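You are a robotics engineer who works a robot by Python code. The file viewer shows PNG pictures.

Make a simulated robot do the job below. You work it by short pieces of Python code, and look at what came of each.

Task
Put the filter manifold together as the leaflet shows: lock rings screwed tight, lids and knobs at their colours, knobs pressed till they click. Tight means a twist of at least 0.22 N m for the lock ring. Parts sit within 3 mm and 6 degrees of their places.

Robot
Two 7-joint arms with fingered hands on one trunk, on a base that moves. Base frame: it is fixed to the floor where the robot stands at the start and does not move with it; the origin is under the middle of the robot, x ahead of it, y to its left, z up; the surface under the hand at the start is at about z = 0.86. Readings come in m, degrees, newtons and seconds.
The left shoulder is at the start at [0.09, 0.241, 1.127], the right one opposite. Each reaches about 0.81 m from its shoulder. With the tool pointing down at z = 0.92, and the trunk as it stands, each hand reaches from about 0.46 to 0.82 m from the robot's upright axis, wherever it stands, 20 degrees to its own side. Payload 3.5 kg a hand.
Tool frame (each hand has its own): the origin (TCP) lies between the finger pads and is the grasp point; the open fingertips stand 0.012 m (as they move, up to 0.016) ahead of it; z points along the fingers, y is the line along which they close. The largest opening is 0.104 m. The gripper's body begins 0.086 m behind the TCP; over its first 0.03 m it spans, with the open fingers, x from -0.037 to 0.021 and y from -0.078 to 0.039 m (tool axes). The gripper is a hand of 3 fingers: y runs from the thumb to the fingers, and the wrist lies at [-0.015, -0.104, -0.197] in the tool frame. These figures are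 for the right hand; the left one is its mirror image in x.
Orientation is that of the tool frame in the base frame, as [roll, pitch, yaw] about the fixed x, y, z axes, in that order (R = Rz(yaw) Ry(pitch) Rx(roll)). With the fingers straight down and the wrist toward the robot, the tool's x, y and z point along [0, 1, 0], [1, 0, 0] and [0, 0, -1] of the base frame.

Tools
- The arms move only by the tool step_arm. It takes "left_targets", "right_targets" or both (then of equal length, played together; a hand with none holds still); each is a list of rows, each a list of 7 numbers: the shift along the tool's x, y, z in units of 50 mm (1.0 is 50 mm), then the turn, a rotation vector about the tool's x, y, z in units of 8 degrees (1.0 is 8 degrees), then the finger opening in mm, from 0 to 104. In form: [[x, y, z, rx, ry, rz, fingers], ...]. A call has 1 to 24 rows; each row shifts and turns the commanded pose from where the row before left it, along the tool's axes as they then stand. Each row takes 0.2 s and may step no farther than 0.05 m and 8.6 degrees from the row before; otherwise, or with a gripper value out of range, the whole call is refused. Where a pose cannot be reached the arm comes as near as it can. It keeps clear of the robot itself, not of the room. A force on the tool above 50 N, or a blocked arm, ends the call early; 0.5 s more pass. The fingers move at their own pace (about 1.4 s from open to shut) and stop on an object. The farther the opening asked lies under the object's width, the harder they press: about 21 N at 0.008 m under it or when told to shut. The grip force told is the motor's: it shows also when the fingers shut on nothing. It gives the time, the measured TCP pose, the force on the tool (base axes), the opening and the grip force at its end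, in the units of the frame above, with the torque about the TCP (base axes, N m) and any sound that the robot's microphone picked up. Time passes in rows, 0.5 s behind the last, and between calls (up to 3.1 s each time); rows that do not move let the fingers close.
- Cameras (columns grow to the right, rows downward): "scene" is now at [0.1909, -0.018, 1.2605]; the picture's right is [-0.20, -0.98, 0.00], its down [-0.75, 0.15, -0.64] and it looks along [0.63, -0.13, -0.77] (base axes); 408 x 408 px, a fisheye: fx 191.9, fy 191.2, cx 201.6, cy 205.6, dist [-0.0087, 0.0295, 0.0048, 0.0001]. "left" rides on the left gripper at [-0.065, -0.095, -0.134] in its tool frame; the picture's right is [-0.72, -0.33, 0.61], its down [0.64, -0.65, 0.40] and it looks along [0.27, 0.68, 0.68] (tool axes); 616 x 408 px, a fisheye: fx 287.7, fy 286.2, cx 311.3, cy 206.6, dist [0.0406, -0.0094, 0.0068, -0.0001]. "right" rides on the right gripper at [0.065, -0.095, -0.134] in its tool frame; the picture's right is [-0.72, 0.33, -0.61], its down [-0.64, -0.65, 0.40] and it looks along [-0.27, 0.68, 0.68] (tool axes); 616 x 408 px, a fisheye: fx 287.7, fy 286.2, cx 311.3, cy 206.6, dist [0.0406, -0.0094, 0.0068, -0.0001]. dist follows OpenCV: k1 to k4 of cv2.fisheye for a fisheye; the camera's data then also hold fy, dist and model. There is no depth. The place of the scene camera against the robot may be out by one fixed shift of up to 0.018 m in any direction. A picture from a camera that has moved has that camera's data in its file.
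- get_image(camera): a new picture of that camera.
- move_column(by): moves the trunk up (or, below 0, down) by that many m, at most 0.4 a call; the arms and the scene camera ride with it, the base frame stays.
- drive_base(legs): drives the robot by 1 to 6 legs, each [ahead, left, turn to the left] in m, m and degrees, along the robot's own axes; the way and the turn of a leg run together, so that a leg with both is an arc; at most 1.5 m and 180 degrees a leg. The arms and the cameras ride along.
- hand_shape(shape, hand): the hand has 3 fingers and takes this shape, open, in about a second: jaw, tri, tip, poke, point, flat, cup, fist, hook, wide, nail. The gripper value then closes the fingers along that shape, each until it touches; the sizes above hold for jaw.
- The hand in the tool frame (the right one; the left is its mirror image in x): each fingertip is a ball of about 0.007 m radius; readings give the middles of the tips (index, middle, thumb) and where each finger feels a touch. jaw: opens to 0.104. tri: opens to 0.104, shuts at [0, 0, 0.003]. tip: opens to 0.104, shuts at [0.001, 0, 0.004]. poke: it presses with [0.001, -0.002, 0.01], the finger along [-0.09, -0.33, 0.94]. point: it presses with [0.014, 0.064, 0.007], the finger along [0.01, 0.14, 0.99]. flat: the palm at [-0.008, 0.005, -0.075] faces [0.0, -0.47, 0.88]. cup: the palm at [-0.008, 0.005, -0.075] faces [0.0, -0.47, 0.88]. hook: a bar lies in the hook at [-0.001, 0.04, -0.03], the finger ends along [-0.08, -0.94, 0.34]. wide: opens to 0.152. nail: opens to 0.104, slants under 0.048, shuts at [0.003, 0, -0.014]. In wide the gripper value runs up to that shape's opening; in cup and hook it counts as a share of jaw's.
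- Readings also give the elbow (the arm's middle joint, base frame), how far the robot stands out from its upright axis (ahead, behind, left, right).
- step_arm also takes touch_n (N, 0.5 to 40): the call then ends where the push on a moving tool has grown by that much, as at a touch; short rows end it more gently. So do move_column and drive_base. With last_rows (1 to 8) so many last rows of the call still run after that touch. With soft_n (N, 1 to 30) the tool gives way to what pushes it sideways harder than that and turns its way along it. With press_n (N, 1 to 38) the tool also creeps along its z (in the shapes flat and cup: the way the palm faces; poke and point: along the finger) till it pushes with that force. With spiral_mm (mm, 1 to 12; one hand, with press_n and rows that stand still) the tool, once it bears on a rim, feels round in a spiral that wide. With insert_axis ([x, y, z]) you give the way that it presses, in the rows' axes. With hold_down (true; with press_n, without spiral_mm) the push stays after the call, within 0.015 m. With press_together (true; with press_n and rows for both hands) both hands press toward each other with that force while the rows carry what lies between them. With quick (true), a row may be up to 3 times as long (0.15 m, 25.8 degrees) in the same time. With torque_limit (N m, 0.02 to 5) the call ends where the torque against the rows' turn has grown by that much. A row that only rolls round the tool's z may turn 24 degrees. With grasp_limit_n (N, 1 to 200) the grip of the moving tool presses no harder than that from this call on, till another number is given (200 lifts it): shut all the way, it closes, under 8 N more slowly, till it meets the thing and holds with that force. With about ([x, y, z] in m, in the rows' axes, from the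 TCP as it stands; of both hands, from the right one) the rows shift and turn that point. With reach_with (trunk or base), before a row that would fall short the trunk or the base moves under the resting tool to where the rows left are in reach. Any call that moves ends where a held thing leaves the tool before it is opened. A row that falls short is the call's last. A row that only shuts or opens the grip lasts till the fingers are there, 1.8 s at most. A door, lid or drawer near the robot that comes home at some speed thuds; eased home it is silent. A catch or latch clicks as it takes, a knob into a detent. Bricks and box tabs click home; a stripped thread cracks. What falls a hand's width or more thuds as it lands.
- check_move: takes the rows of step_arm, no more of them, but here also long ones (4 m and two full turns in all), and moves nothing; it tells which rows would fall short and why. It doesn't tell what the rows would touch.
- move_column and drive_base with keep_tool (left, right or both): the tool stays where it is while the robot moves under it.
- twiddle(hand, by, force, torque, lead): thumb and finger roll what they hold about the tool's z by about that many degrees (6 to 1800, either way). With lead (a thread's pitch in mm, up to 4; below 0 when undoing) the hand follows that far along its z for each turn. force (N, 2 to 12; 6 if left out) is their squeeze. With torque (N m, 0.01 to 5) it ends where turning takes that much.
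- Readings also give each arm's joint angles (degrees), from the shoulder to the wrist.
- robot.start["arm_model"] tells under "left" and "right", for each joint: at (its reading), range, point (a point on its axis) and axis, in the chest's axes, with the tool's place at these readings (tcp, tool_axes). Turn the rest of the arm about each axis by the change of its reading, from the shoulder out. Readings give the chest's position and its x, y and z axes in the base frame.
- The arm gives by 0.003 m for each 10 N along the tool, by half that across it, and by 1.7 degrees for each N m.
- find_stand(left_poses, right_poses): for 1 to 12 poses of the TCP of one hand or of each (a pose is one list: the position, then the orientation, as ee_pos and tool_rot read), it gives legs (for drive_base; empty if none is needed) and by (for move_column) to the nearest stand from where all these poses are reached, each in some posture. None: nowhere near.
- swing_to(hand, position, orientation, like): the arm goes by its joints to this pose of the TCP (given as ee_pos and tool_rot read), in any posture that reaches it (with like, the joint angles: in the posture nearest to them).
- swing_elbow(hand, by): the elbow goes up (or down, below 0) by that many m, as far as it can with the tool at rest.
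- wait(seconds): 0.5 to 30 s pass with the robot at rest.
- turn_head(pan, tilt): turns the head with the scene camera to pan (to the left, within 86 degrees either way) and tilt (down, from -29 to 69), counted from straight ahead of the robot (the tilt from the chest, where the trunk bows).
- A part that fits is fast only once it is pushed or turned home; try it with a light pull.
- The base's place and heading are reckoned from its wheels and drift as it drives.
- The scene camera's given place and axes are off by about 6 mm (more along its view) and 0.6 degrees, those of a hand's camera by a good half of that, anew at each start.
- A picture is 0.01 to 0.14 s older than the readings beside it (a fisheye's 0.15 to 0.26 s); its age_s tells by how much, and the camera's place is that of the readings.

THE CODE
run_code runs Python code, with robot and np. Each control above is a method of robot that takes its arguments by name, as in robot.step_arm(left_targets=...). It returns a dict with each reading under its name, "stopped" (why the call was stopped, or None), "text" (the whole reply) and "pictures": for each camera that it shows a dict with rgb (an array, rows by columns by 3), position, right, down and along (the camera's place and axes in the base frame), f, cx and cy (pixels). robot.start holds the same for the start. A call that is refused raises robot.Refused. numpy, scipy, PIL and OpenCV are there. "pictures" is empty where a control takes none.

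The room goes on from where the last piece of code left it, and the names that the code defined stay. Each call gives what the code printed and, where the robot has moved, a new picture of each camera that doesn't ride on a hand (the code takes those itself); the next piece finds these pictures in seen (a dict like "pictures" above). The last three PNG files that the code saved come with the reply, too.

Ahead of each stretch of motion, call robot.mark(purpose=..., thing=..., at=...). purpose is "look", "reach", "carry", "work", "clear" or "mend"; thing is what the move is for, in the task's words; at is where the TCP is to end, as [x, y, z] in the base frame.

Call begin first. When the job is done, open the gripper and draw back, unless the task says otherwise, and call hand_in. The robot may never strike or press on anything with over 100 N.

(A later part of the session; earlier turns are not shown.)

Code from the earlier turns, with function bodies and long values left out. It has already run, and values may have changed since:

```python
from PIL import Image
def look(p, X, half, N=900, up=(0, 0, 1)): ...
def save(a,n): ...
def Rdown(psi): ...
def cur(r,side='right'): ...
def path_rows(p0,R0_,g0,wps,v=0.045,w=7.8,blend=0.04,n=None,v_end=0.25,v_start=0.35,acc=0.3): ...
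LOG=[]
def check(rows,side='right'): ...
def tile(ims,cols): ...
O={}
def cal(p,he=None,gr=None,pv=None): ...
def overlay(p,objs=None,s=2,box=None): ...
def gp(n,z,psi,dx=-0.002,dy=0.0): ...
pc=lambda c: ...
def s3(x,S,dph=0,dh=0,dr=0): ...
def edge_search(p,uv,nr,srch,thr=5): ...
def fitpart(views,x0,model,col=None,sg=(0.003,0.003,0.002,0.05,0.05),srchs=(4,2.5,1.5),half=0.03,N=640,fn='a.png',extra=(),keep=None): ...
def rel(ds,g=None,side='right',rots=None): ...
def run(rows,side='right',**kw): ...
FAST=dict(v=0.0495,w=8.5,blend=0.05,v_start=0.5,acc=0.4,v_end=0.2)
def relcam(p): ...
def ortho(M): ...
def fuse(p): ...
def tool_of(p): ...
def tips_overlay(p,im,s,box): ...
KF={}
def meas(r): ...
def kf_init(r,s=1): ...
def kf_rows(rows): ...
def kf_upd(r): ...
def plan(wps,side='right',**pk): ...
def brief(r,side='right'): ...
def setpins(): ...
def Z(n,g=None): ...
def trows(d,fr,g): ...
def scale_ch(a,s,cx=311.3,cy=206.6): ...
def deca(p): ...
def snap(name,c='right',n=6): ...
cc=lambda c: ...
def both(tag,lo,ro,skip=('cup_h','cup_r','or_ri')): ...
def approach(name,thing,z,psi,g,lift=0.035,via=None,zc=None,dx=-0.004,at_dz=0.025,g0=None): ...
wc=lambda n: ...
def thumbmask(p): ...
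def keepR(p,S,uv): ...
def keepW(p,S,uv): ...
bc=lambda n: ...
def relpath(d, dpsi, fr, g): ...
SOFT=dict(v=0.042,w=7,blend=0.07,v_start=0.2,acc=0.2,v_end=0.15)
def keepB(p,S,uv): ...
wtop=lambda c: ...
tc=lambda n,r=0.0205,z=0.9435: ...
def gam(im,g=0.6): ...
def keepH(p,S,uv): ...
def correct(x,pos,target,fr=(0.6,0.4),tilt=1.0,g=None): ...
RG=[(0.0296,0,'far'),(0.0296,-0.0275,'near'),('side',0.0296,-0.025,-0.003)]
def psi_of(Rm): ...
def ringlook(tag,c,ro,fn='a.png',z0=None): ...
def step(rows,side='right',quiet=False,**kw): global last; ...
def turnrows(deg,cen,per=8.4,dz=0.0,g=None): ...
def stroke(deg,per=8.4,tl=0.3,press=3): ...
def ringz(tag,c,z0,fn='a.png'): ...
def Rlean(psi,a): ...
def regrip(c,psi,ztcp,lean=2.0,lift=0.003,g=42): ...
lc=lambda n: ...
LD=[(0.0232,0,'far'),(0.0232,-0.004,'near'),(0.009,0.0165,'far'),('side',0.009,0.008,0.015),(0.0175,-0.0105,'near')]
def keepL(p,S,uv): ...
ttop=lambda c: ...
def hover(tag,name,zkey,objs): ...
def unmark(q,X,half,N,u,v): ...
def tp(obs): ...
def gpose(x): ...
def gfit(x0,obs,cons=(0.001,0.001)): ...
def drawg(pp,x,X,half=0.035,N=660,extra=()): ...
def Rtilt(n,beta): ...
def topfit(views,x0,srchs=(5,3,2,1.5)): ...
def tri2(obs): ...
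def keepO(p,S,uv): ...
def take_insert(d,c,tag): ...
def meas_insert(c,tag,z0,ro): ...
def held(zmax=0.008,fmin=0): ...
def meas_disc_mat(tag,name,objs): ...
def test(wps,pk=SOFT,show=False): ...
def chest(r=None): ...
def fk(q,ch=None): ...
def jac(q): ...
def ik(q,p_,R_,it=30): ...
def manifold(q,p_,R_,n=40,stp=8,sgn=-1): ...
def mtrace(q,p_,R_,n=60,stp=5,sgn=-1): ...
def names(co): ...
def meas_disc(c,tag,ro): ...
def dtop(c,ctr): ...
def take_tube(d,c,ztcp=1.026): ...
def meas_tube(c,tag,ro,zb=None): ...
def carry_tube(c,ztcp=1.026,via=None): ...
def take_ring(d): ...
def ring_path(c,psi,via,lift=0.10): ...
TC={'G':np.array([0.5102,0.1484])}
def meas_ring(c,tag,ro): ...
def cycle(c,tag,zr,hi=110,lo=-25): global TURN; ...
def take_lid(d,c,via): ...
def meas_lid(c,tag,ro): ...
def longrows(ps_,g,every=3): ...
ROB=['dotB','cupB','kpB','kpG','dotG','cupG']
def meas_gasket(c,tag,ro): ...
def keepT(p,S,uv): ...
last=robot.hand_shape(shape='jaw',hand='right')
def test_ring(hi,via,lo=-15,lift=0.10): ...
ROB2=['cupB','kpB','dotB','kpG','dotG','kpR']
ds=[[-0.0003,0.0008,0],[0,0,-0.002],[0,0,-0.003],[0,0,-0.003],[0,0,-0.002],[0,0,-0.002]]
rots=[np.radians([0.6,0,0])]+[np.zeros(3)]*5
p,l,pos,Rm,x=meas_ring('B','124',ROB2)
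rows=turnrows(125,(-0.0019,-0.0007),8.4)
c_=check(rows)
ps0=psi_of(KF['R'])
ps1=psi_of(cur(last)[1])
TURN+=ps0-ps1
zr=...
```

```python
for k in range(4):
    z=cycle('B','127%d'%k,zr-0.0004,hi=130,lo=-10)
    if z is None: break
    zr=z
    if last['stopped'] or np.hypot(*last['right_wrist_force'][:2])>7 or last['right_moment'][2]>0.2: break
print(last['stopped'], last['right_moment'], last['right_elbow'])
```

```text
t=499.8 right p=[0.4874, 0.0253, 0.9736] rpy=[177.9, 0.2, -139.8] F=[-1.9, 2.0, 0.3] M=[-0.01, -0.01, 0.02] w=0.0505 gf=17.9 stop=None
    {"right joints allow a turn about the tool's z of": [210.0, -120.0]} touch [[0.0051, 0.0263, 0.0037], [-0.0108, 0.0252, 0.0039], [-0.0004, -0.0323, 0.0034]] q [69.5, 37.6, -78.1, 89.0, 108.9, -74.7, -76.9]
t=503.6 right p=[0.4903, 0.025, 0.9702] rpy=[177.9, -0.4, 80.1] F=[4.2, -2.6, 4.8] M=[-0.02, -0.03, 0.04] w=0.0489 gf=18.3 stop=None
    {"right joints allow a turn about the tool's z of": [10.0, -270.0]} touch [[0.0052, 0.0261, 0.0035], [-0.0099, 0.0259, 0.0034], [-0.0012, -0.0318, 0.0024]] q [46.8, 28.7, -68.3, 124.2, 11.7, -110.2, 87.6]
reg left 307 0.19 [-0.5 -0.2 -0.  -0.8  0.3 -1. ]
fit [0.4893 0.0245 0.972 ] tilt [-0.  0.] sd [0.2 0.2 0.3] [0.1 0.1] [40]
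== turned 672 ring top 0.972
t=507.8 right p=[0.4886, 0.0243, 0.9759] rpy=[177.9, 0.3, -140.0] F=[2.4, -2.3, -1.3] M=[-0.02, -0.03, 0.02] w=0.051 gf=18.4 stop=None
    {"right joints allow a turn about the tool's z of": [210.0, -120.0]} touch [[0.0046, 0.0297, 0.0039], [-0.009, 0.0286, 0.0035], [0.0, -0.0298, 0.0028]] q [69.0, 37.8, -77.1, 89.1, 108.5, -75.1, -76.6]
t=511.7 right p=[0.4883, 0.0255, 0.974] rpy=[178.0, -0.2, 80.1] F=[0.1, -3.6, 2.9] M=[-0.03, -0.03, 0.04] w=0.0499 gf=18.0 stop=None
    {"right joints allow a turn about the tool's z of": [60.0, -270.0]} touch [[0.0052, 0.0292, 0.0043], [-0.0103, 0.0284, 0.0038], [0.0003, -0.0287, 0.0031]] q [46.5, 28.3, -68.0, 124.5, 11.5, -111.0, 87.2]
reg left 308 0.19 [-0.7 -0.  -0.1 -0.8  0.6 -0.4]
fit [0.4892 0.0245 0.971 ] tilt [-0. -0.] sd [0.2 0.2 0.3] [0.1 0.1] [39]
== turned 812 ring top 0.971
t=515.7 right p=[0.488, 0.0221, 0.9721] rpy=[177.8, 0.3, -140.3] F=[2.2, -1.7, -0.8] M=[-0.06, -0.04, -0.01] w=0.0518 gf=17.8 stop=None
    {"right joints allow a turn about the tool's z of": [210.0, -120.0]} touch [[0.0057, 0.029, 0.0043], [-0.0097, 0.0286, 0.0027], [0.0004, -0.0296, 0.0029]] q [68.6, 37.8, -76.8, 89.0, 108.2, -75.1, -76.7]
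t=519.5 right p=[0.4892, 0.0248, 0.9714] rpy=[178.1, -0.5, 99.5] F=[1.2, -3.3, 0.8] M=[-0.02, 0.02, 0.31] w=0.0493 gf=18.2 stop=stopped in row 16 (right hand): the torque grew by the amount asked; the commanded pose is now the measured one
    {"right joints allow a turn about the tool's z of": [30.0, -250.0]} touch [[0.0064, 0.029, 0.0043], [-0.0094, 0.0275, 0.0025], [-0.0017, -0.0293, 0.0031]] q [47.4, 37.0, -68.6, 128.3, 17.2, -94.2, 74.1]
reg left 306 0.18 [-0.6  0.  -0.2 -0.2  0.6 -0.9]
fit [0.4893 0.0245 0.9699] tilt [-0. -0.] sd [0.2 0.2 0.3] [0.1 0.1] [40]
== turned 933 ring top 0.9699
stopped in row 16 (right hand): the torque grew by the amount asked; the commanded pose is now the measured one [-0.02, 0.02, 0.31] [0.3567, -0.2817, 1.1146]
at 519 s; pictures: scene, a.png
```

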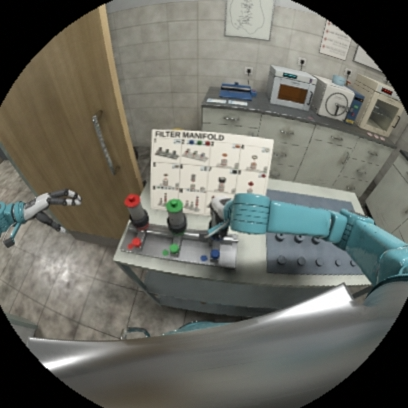

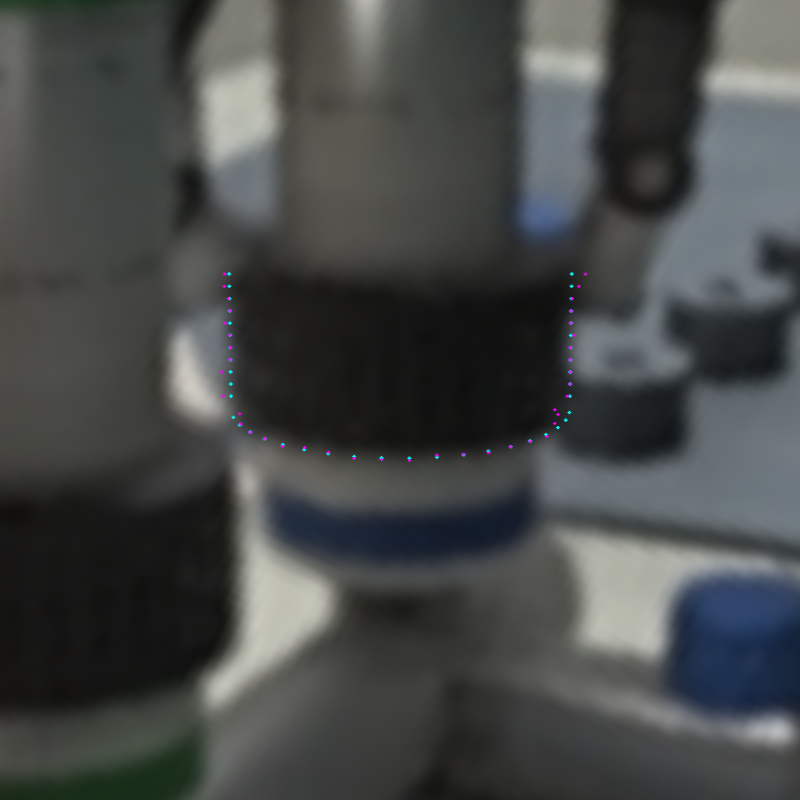

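```python
robot.mark(purpose='clear',thing='blue station lock ring',at=(KF['p']+[0,0,0.1]).tolist())
step(Z(1,68))
psi_=10
t=gp('lidB',0.917,psi_,-0.002)
wps=[(KF['p']+[0,0,0.118],KF['R'],68),(np.array([0.53,-0.22,1.04]),10,48),(t+[-0.005,0.02,0.05],psi_,36),(t,psi_,36)]
rows,ps_=plan(wps,**dict(FAST,v_start=0.35,blend=0.04))
for p_,R_ in ps_: print(p_.round(3),end='')
r2,ps2=path_rows(t-[0,0,0.026],Rdown(psi_),4,[(t+[0,0,0.025],psi_,4),(np.array([0.52,-0.19,1.05]),20,4),(gp('cupB',1.086,35)+[0,-0.035,0],35,4),(gp('cupB',1.07,35),35,4),(gp('cupB',1.05,35),35,4)],**SOFT)
print(); print(len(rows),check(rows+trows([0,0,27],[1],36)),check(longrows(ps_+[(t-[0,0,0.026],Rdown(psi_))]*2+ps2,26,2))[:200])
robot.mark(purpose='reach',thing='blue lid',at=(t-[0,0,0.0265]).tolist())
run(rows+Z(3,36))
p,pos,Rm,d=hover('128','lidB','lid_z',['lidB'])
x=fitpart([p],np.r_[O['lidB']['xy'],0.877,0,0],LD[:2],'B',sg=(0.003,0.003,0.0007,0.005,0.005),half=0.04,keep=keepR)
d=Rm.T@(x[:3]-pos)*1000; print('lid in tool',d.round(1))
```

```text
t=520.9 right p=[0.4874, 0.026, 0.9699] rpy=[178.0, -0.5, 99.1] F=[0.09, -0.83, 0.3] M=[0.04, -0.01, -0.03] w=0.0685 gf=0.0 stop=None
    {"right joints allow a turn about the tool's z of": [30.0, -250.0]} touch None q [47.3, 36.7, -68.6, 128.2, 16.9, -94.6, 74.5]
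    off cmd [-0.7  0.6 -0.5] [ 0.04 -0.06 -0.45]
[0.488 0.026 0.988][0.488 0.026 1.023][0.489 0.022 1.07 ][ 0.496 -0.021  1.08 ][ 0.504 -0.067  1.07 ][ 0.512 -0.113  1.061][ 0.52  -0.159  1.052][ 0.528 -0.205  1.042][ 0.537 -0.248  1.025][ 0.548 -0.29   1.004][ 0.559 -0.331  0.982][ 0.567 -0.366  0.952][ 0.57  -0.378  0.926][ 0.571 -0.381  0.917]
14 every row is in reach every row is in reach
t=524.4 right p=[0.5715, -0.3813, 0.9174] rpy=[-180.0, -0.1, 99.8] F=[0.07, -0.04, 0.09] M=[0.02, -0.01, 0.01] w=0.0341 gf=0.1 stop=None
    {"right joints allow a turn about the tool's z of": [0.0, 0.0]} touch None q [24.3, 84.3, -51.2, 89.2, 78.1, -22.8, 9.2]
    off cmd [ 0.3 -0.4 -0. ] [ 0.14  0.03 -0.17]
reg right 26 0.15 [ 0.3  0.1 -0.1  0.1 -0.2  0.2]
lidB in tool [-2.5 -0.3 39.8]
fit [ 0.5718 -0.3833  0.877 ] tilt [-0.  0.] sd [0.5 0.2 0.7] [0.3 0.3] [17]
lid in tool [-2.7 -0.3 40.2]
at 524 s; pictures: scene, b.png, a.png
```

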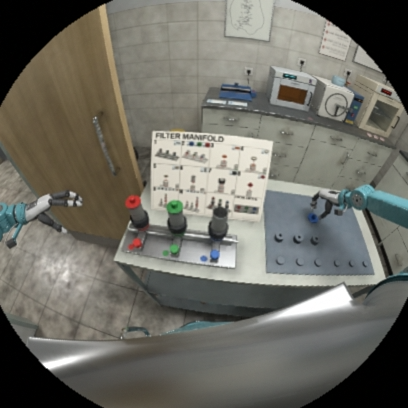

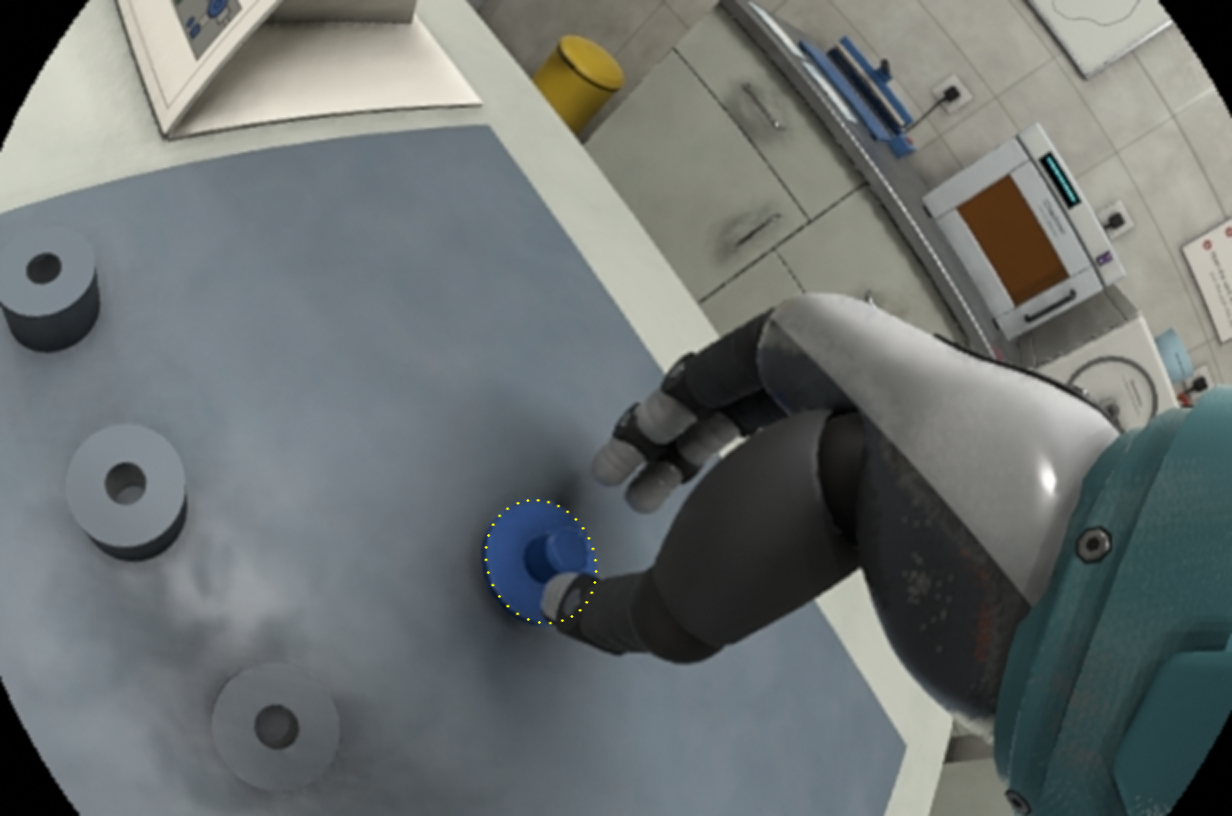

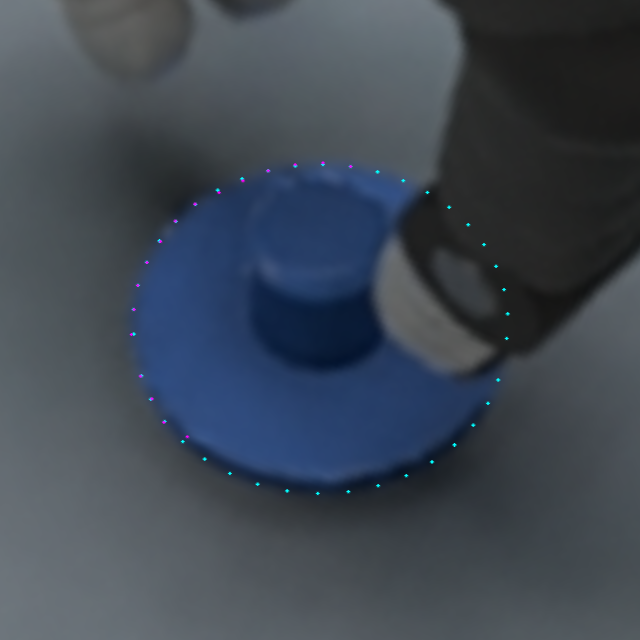

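```python
TC['B']=np.array([0.4893,0.0240])
if take_lid(d,'B',[(np.array([0.52,-0.19,1.05]),20,4)]):
    O['lidB']['gone']=True
    p,l,pos,Rm,x=meas_lid('B','129',ROB)
```

```text
t=526.7 right p=[0.5704, -0.3823, 0.8906] rpy=[-180.0, -0.1, 99.8] F=[0.1, -0.1, 0.0] M=[-0.01, 0.04, 0.01] w=0.0118 gf=13.9 stop=None
    {"right joints allow a turn about the tool's z of": [0.0, 0.0]} touch [[0.003, 0.0057, 0.0046], [-0.0074, 0.0052, 0.0033], [-0.0011, -0.0091, 0.0031]] q [23.4, 80.6, -51.9, 85.4, 77.3, -20.9, 7.6]
    off cmd [ 0.   0.1 -0.1] [ 0.1   0.02 -0.11]
14
[ 0.571 -0.383  0.904][ 0.57  -0.379  0.928][ 0.563 -0.355  0.955][ 0.553 -0.317  0.979][ 0.543 -0.278  1.001][ 0.533 -0.239  1.022][ 0.523 -0.198  1.041][ 0.514 -0.156  1.055][ 0.506 -0.111  1.066][ 0.498 -0.067  1.074][ 0.492 -0.027  1.08 ][0.488 0.003 1.079][0.488 0.02  1.073][0.488 0.026 1.07 ]
t=530.3 right p=[0.487, 0.0256, 1.0689] rpy=[179.8, 0.1, 125.0] F=[0.29, 0.03, 0.18] M=[0.02, 0.04, -0.01] w=0.0096 gf=14.1 stop=None
    {"right joints allow a turn about the tool's z of": [110.0, -220.0]} touch [[0.0035, 0.0058, 0.0038], [-0.0083, 0.006, 0.0027], [-0.0005, -0.0096, 0.0036]] q [55.6, 41.7, -54.9, 132.3, 44.4, -89.3, 47.4]
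    off cmd [-0.7 -0.5 -1.2] [-0.02 -0.18 -0.04]
reg left 306 0.18 [-0.5  0.1 -0.2 -0.   0.1 -1.3]
reg right 169 0.24 [ 0.1  0.3 -0.   0.5  0.3  1.2]
fit [0.4884 0.0227 1.056 ] tilt [-0.7  0.3] sd [0.3 0.2 0.3] [1.1 0.7] [19, 34]
off cup [-0.8 -1.9] in tool [-3.8 -1.3 12.5]
at 530 s; pictures: scene, a.png
```

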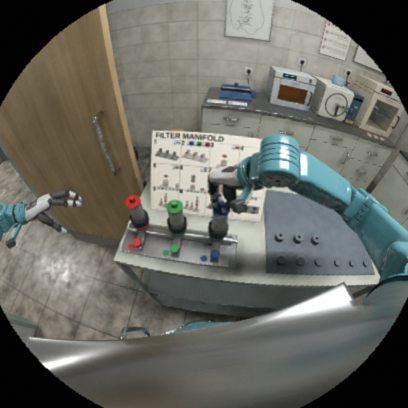

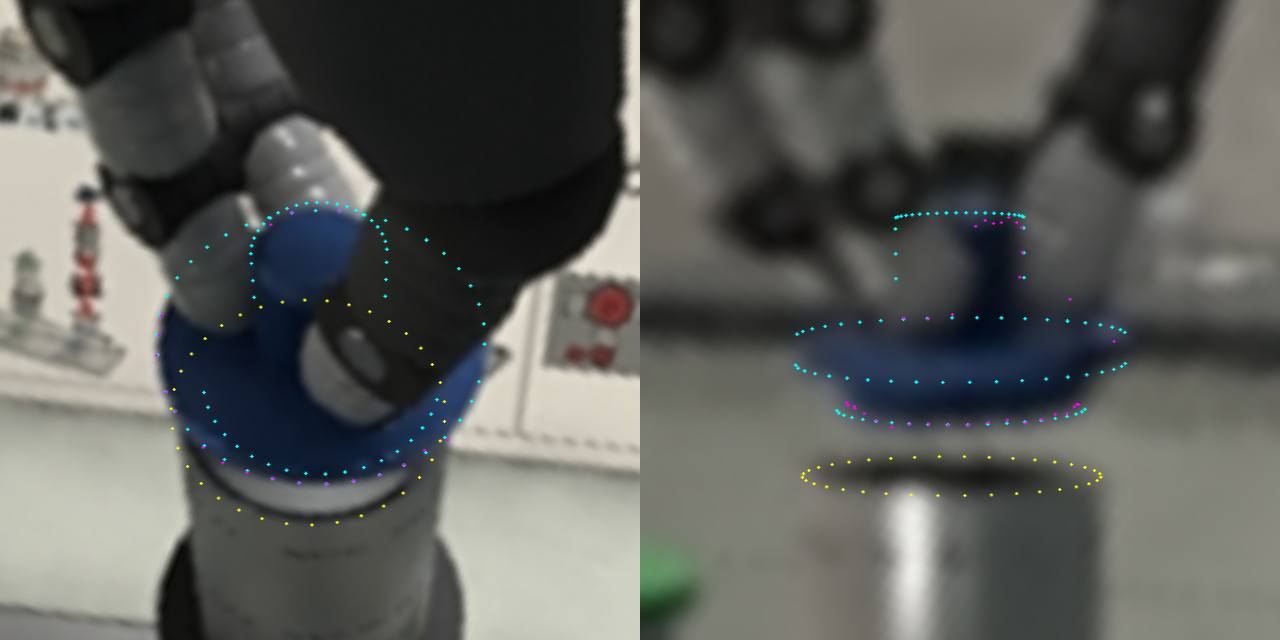

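```python
step(rel([[0.0007,0.0012,-0.001],[0.0002,0.0005,-0.002],[0,0,-0.004],[0,0,-0.004],[0,0,-0.003],[0,0,-0.002],[0,0,-0.002]],4)+Z(2,4),touch_n=3)
p,l,pos,Rm,x=meas_lid('B','130',ROB)
```

```text
t=532.5 right p=[0.4883, 0.0284, 1.0526] rpy=[179.8, 0.1, 125.0] F=[-0.5, -0.3, 1.2] M=[0.01, -0.01, -0.01] w=0.0088 gf=13.9 stop=stopped in row 8 (right hand): the force on the tool changed by as much as was asked; the commanded pose now lies on the row's line, as far along as the tool got
    {"right joints allow a turn about the tool's z of": [110.0, -220.0]} touch [[0.0029, 0.0055, 0.0038], [-0.0084, 0.0056, 0.0039], [-0.0009, -0.0103, 0.0028]] q [53.7, 41.6, -56.1, 131.4, 41.8, -87.3, 47.0]
reg left 307 0.19 [-0.5  0.1 -0.3  0.   0.3 -1. ]
reg right 169 0.22 [0.  0.  0.5 0.5 0.5 0.7]
fit [0.4903 0.0247 1.0395] tilt [-1.3 -0.6] sd [0.3 0.2 0.4] [1.4 0.8] [20, 19]
off cup [1.1 0.2] in tool [-4.1 -1.  13.4]
at 532 s; pictures: scene, a.png
```

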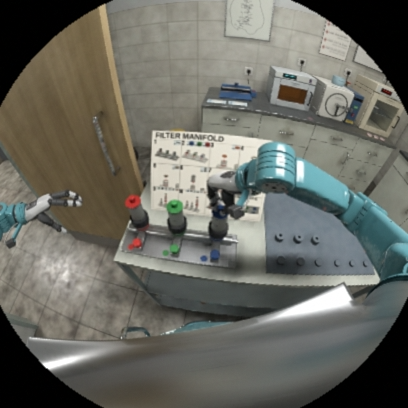

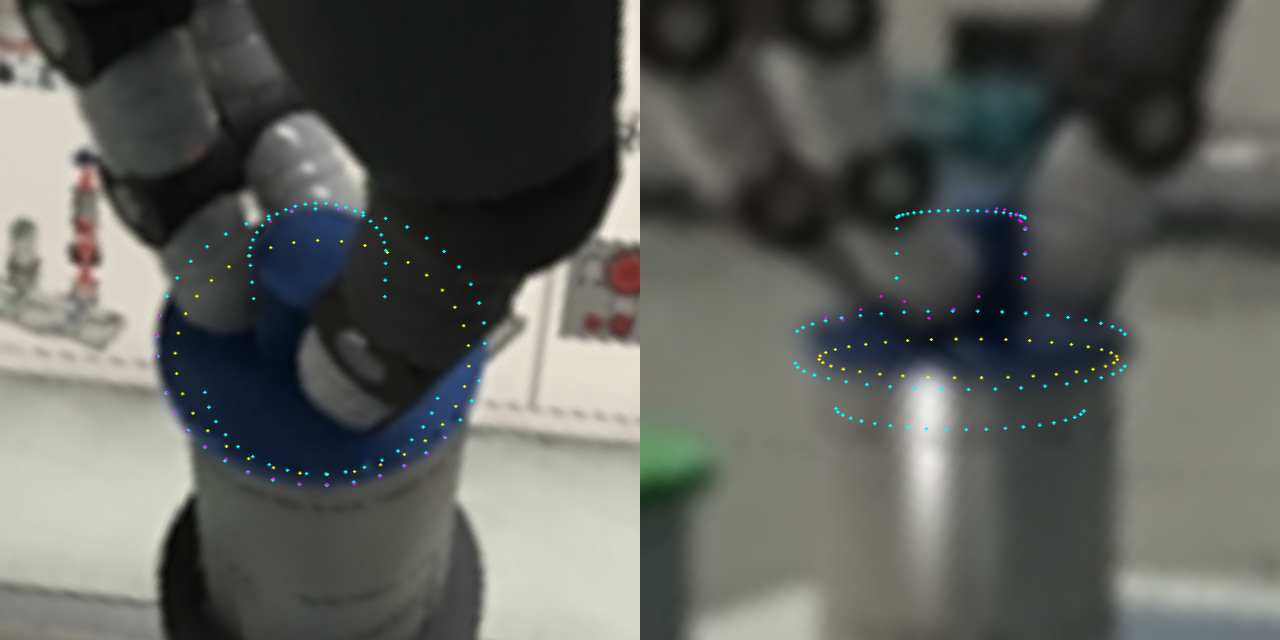

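```python
robot.mark(purpose='work',thing='blue lid',at=KF['p'].tolist())
step(Z(6,4),press_n=10)
tend=np.array([0.50,-0.17,1.11])
robot.mark(purpose='clear',thing='blue lid',at=tend.tolist())
step(rel([[0,0,0.0045]],4)+Z(1,34))
wps=[(KF['p']+[0,0,0.05],KF['R'],40),(tend,50,104)]
rows,ps_=plan(wps,**dict(FAST,v_start=0.3,blend=0.03))
for p_,R_ in ps_: print(p_.round(3),end='')
print()
run(rows+Z(3,104))
ALL=['dotR','dotG','dotB','cupR','cupG','cupB','kpR','kpG','kpB']
p,l=both('131',ALL,ALL); ps=snap('S131','scene')
Xm=np.array([0.49,0.147,0.96])
save(look(cal(p),Xm,0.17,1100),'a.png'); save(look(cal(l),Xm,0.15,1100),'b.png'); save(look(cal(ps),np.array([0.52,0.0,0.92]),0.36,1100),'c.png')
```

```text
t=533.9 right p=[0.4888, 0.0293, 1.0531] rpy=[179.8, 0.2, 125.0] F=[-0.58, -0.96, 8.02] M=[-0.04, 0.01, 0.02] w=0.0112 gf=14.1 stop=None
    {"right joints allow a turn about the tool's z of": [110.0, -220.0]} touch [[0.0024, 0.0051, 0.004], [-0.0085, 0.0065, 0.0031], [0.0004, -0.011, 0.0028]] q [53.4, 41.7, -56.2, 131.3, 41.4, -87.0, 46.9]
t=535.5 right p=[0.4886, 0.029, 1.0535] rpy=[179.9, 0.1, 125.0] F=[-0.7, 0.5, 0.4] M=[0.0, 0.02, -0.05] w=0.0357 gf=0.1 stop=None
    {"right joints allow a turn about the tool's z of": [110.0, -220.0]} touch None q [53.5, 41.6, -56.1, 131.3, 41.8, -87.3, 46.9]
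    off cmd [ 0.7 -0.5 -1.2] [-0.09  0.14 -0.01]
[0.488 0.028 1.066][0.489 0.023 1.093][ 0.491 -0.014  1.105][ 0.493 -0.055  1.106][ 0.496 -0.096  1.107][ 0.498 -0.137  1.109][ 0.5   -0.162  1.11 ][ 0.5  -0.17  1.11]
t=537.8 right p=[0.4982, -0.1693, 1.1093] rpy=[180.0, 0.4, 140.0] F=[0.0, -0.28, -0.22] M=[0.04, -0.01, 0.01] w=0.0988 gf=0.0 stop=None
    {"right joints allow a turn about the tool's z of": [150.0, -190.0]} touch None q [41.1, 86.9, -34.3, 126.8, 90.6, -56.8, -1.9]
    off cmd [-1.2  0.5 -0.7] [-0.2  -0.39  0.02]
reg left 302 0.19 [-0.3  0.1 -0.6  0.8  0.3 -0.5]
reg right 228 0.28 [ 0.5 -0.6 -0.1 -1.3 -1.1 -0.9]
at 538 s; pictures: scene, a.png, b.png, c.png
```

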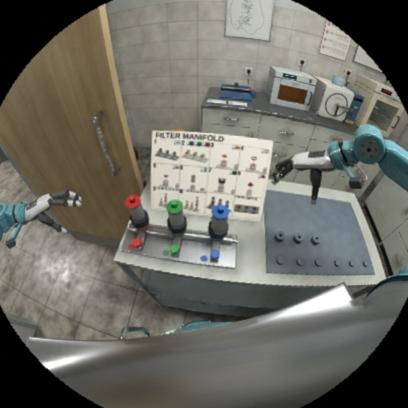

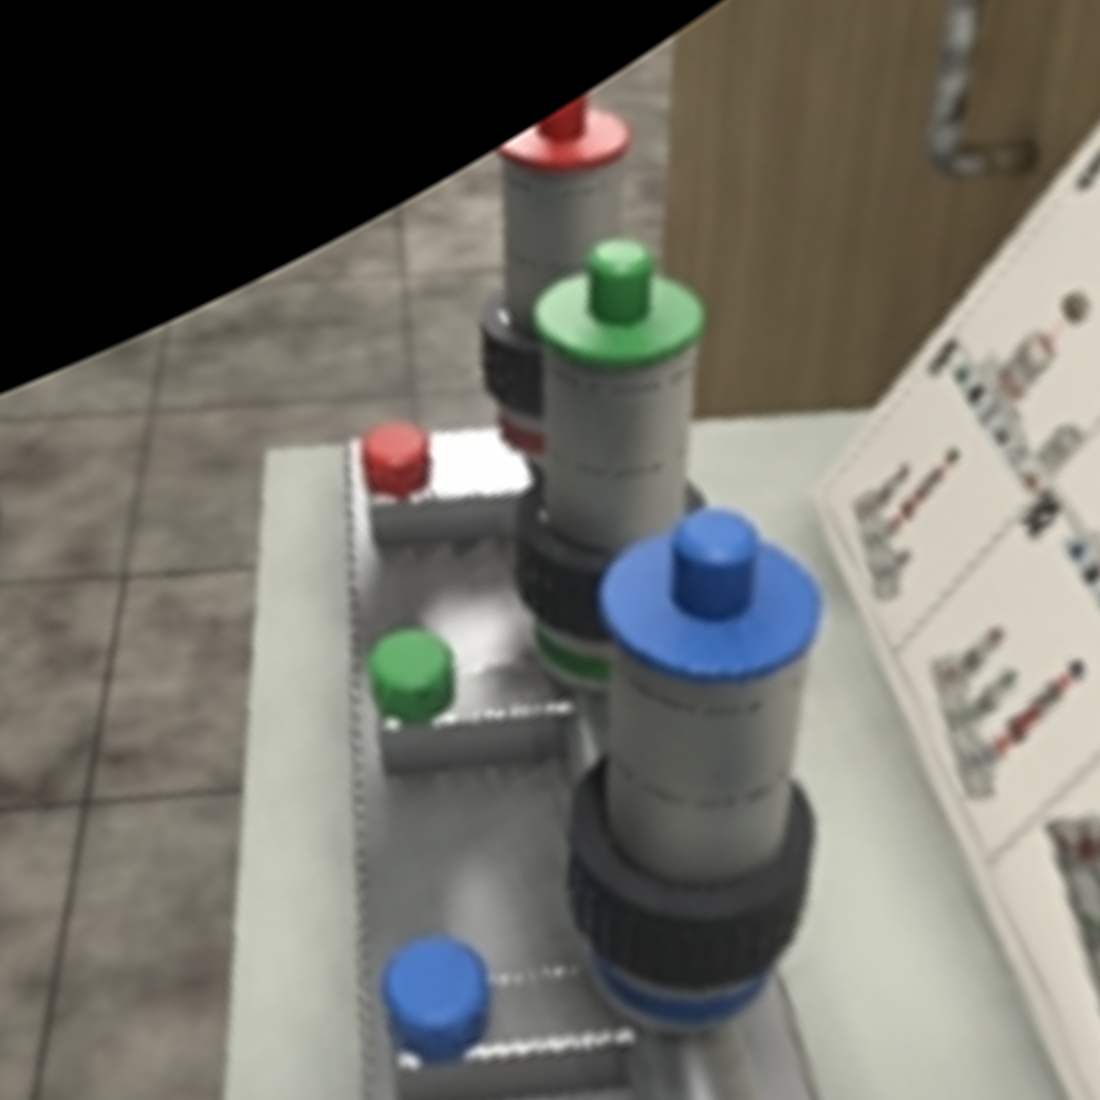

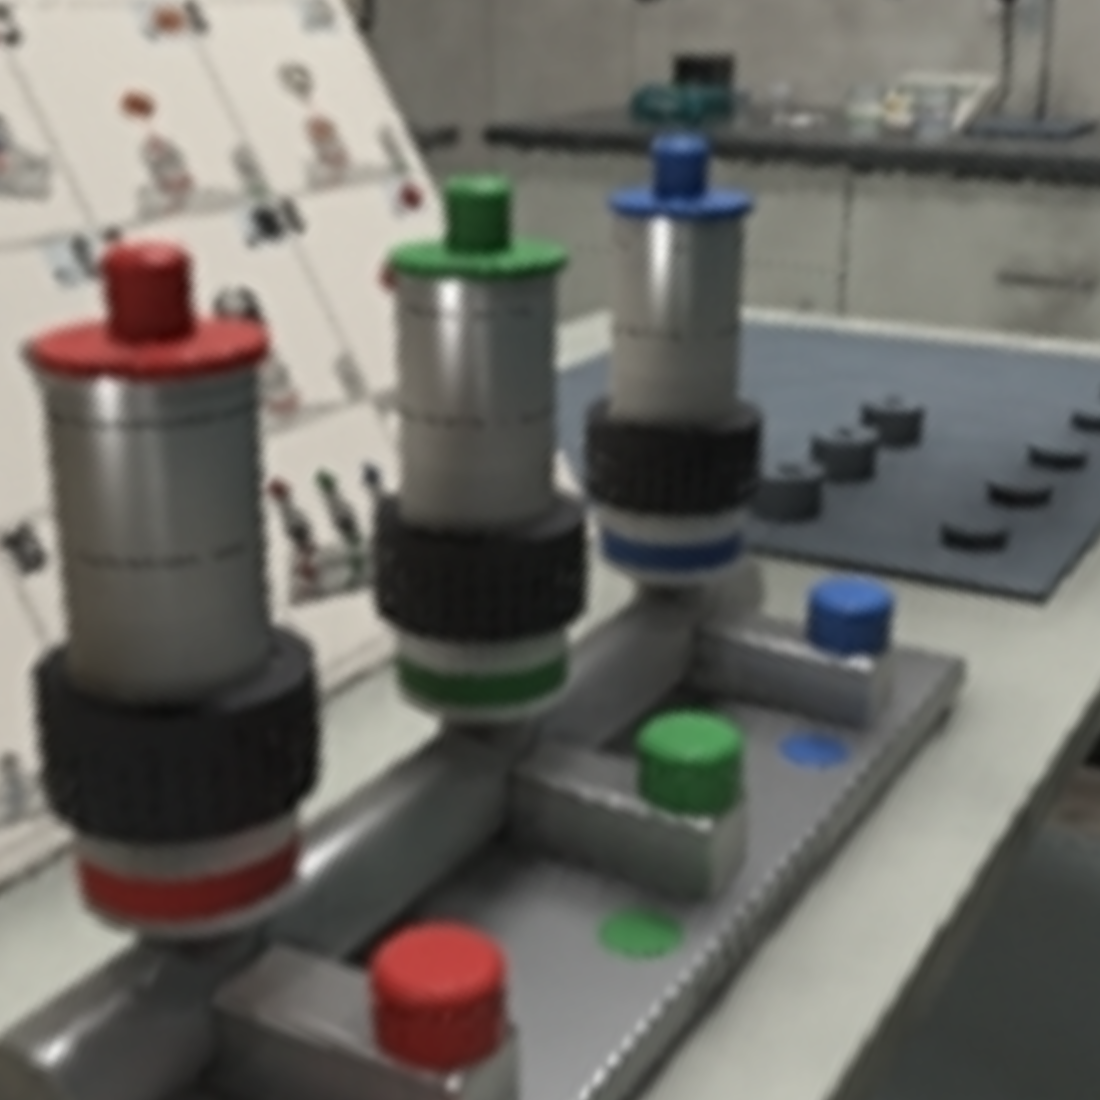

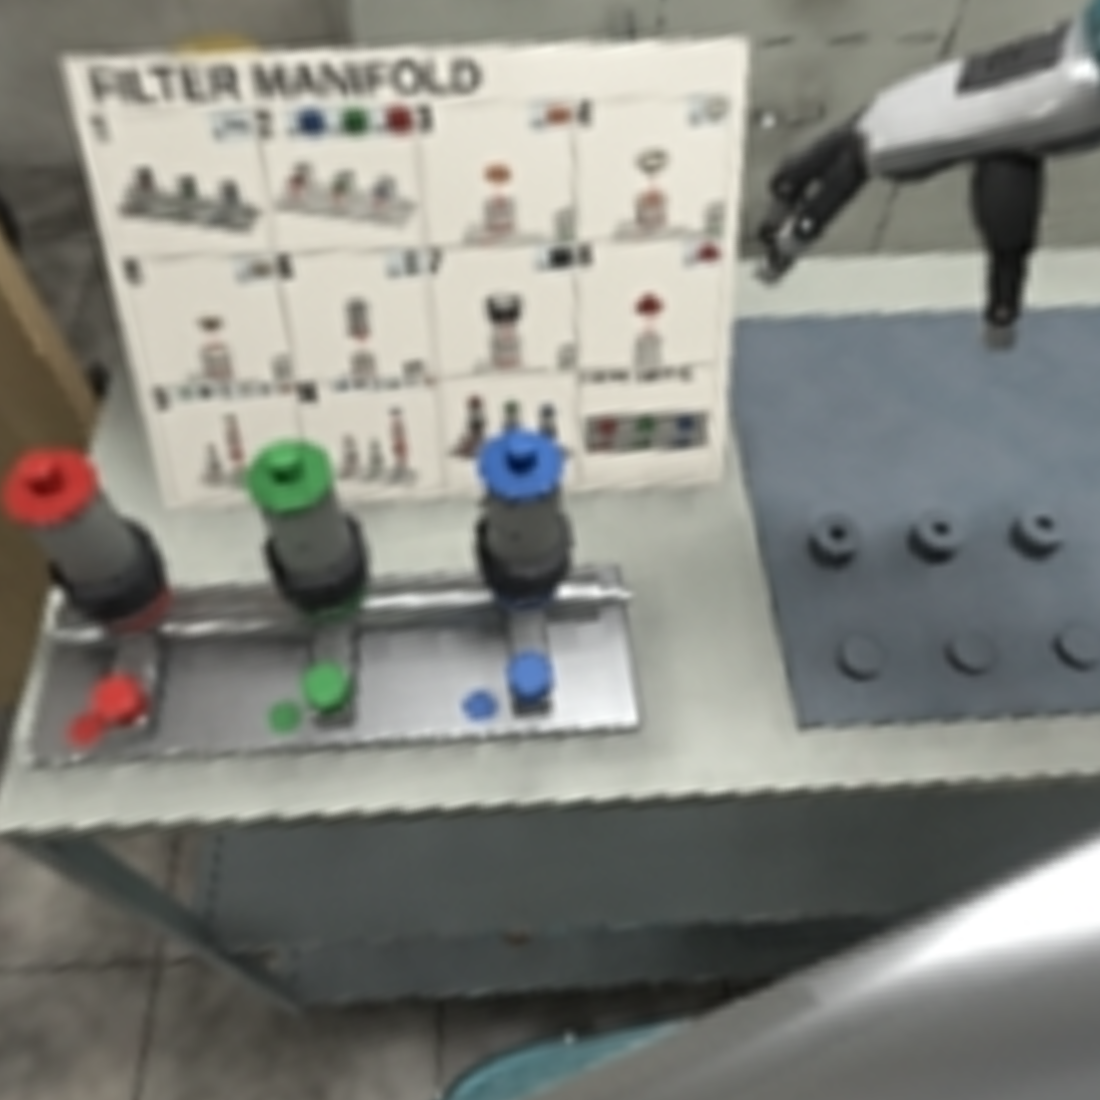

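```python
ims=[]
for c_ in 'RGB':
    vv=[l] if c_=='R' else [l,p]
    x=fitpart(vv,np.r_[O['cup'+c_]['xy'],1.040,0,0],LD[:4],c_,sg=(0.001,0.001,0.002,0.03,0.03),half=0.04,srchs=(2.5,1.5),N=380,fn='t.png')
    print(c_,'lid off',((x[:2]-O['cup'+c_]['xy'])*1000).round(1)); ims.append(np.array(Image.open('t.png')))
    x=fitpart([l],np.r_[O['cup'+c_]['xy'],0.9697,0,0],RG[1:],None,sg=(0.0005,0.0003,0.002,0.003,0.02),half=0.05,srchs=(2,1.5),N=380,fn='t.png'); print(c_,'ring top',x[2].round(4))
save(tile(ims,2),'a.png')
save(overlay(l,['kpR','kpG','kpB','dotR','dotG','dotB']),'b.png')
for s in LOG:
    for ln in s.split('\n'):
        if any(w in ln.lower() for w in ('sound','heard','thud','crack','snap','click')): print(s.split('\n')[0],ln)
print(last['left_grip_width'],last['right_grip_width'])
```

```text
fit [0.5311 0.2713 1.0402] tilt [0.8 0.5] sd [0.6 0.8 0.2] [0.6 0.5] [55]
R lid off [-0.  -0.3]
fit [0.531  0.2715 0.9699] tilt [-0.  -0.2] sd [0.3 0.3 0.3] [0.2 0.8] [41]
R ring top 0.9699
fit [0.5101 0.1481 1.0394] tilt [ 1.9 -0.6] sd [0.2 0.5 0.2] [0.9 0.8] [37, 34]
G lid off [-0.1  0.6]
fit [0.5103 0.1475 0.9696] tilt [-0.  -0.2] sd [0.3 0.3 0.3] [0.2 0.8] [42]
G ring top 0.9696
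fit [0.4891 0.0247 1.0404] tilt [ 0.4 -0. ] sd [0.2 0.4 0.3] [0.7 0.7] [29, 45]
B lid off [-0.1  0.2]
fit [0.4894 0.0245 0.9701] tilt [-0.  -0.3] sd [0.3 0.3 0.4] [0.2 0.8] [40]
B ring top 0.9701
clock: 21.5 heard: snap
clock: 40.6 heard: snap
clock: 57.0 heard: snap
clock: 234.1 heard: thud
0.1034 0.0988
at 538 s; pictures: t.png, a.png, b.png
```

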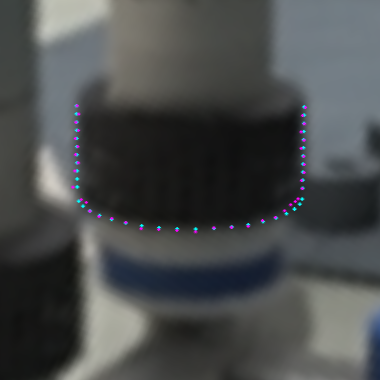

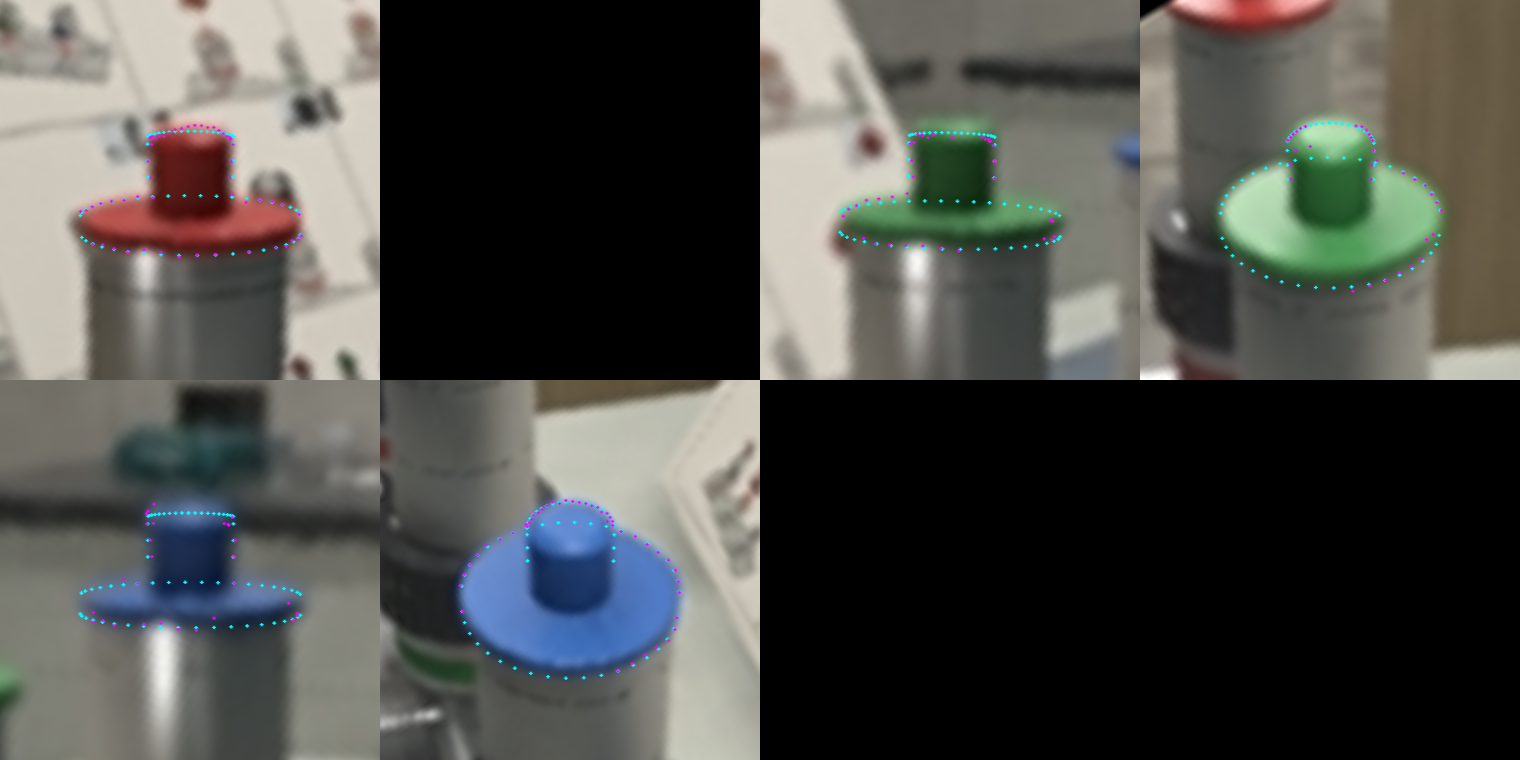

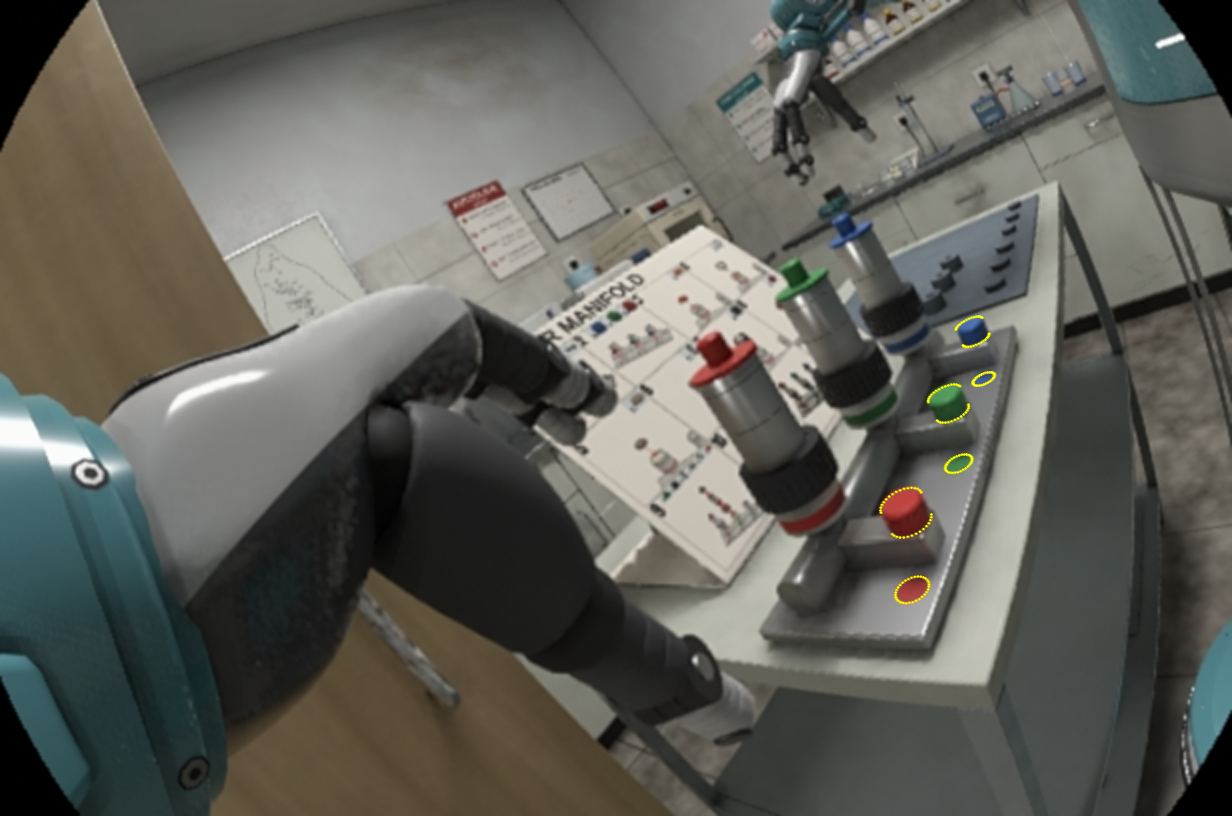

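Request:
hand_in()

```text
Handed in.
```

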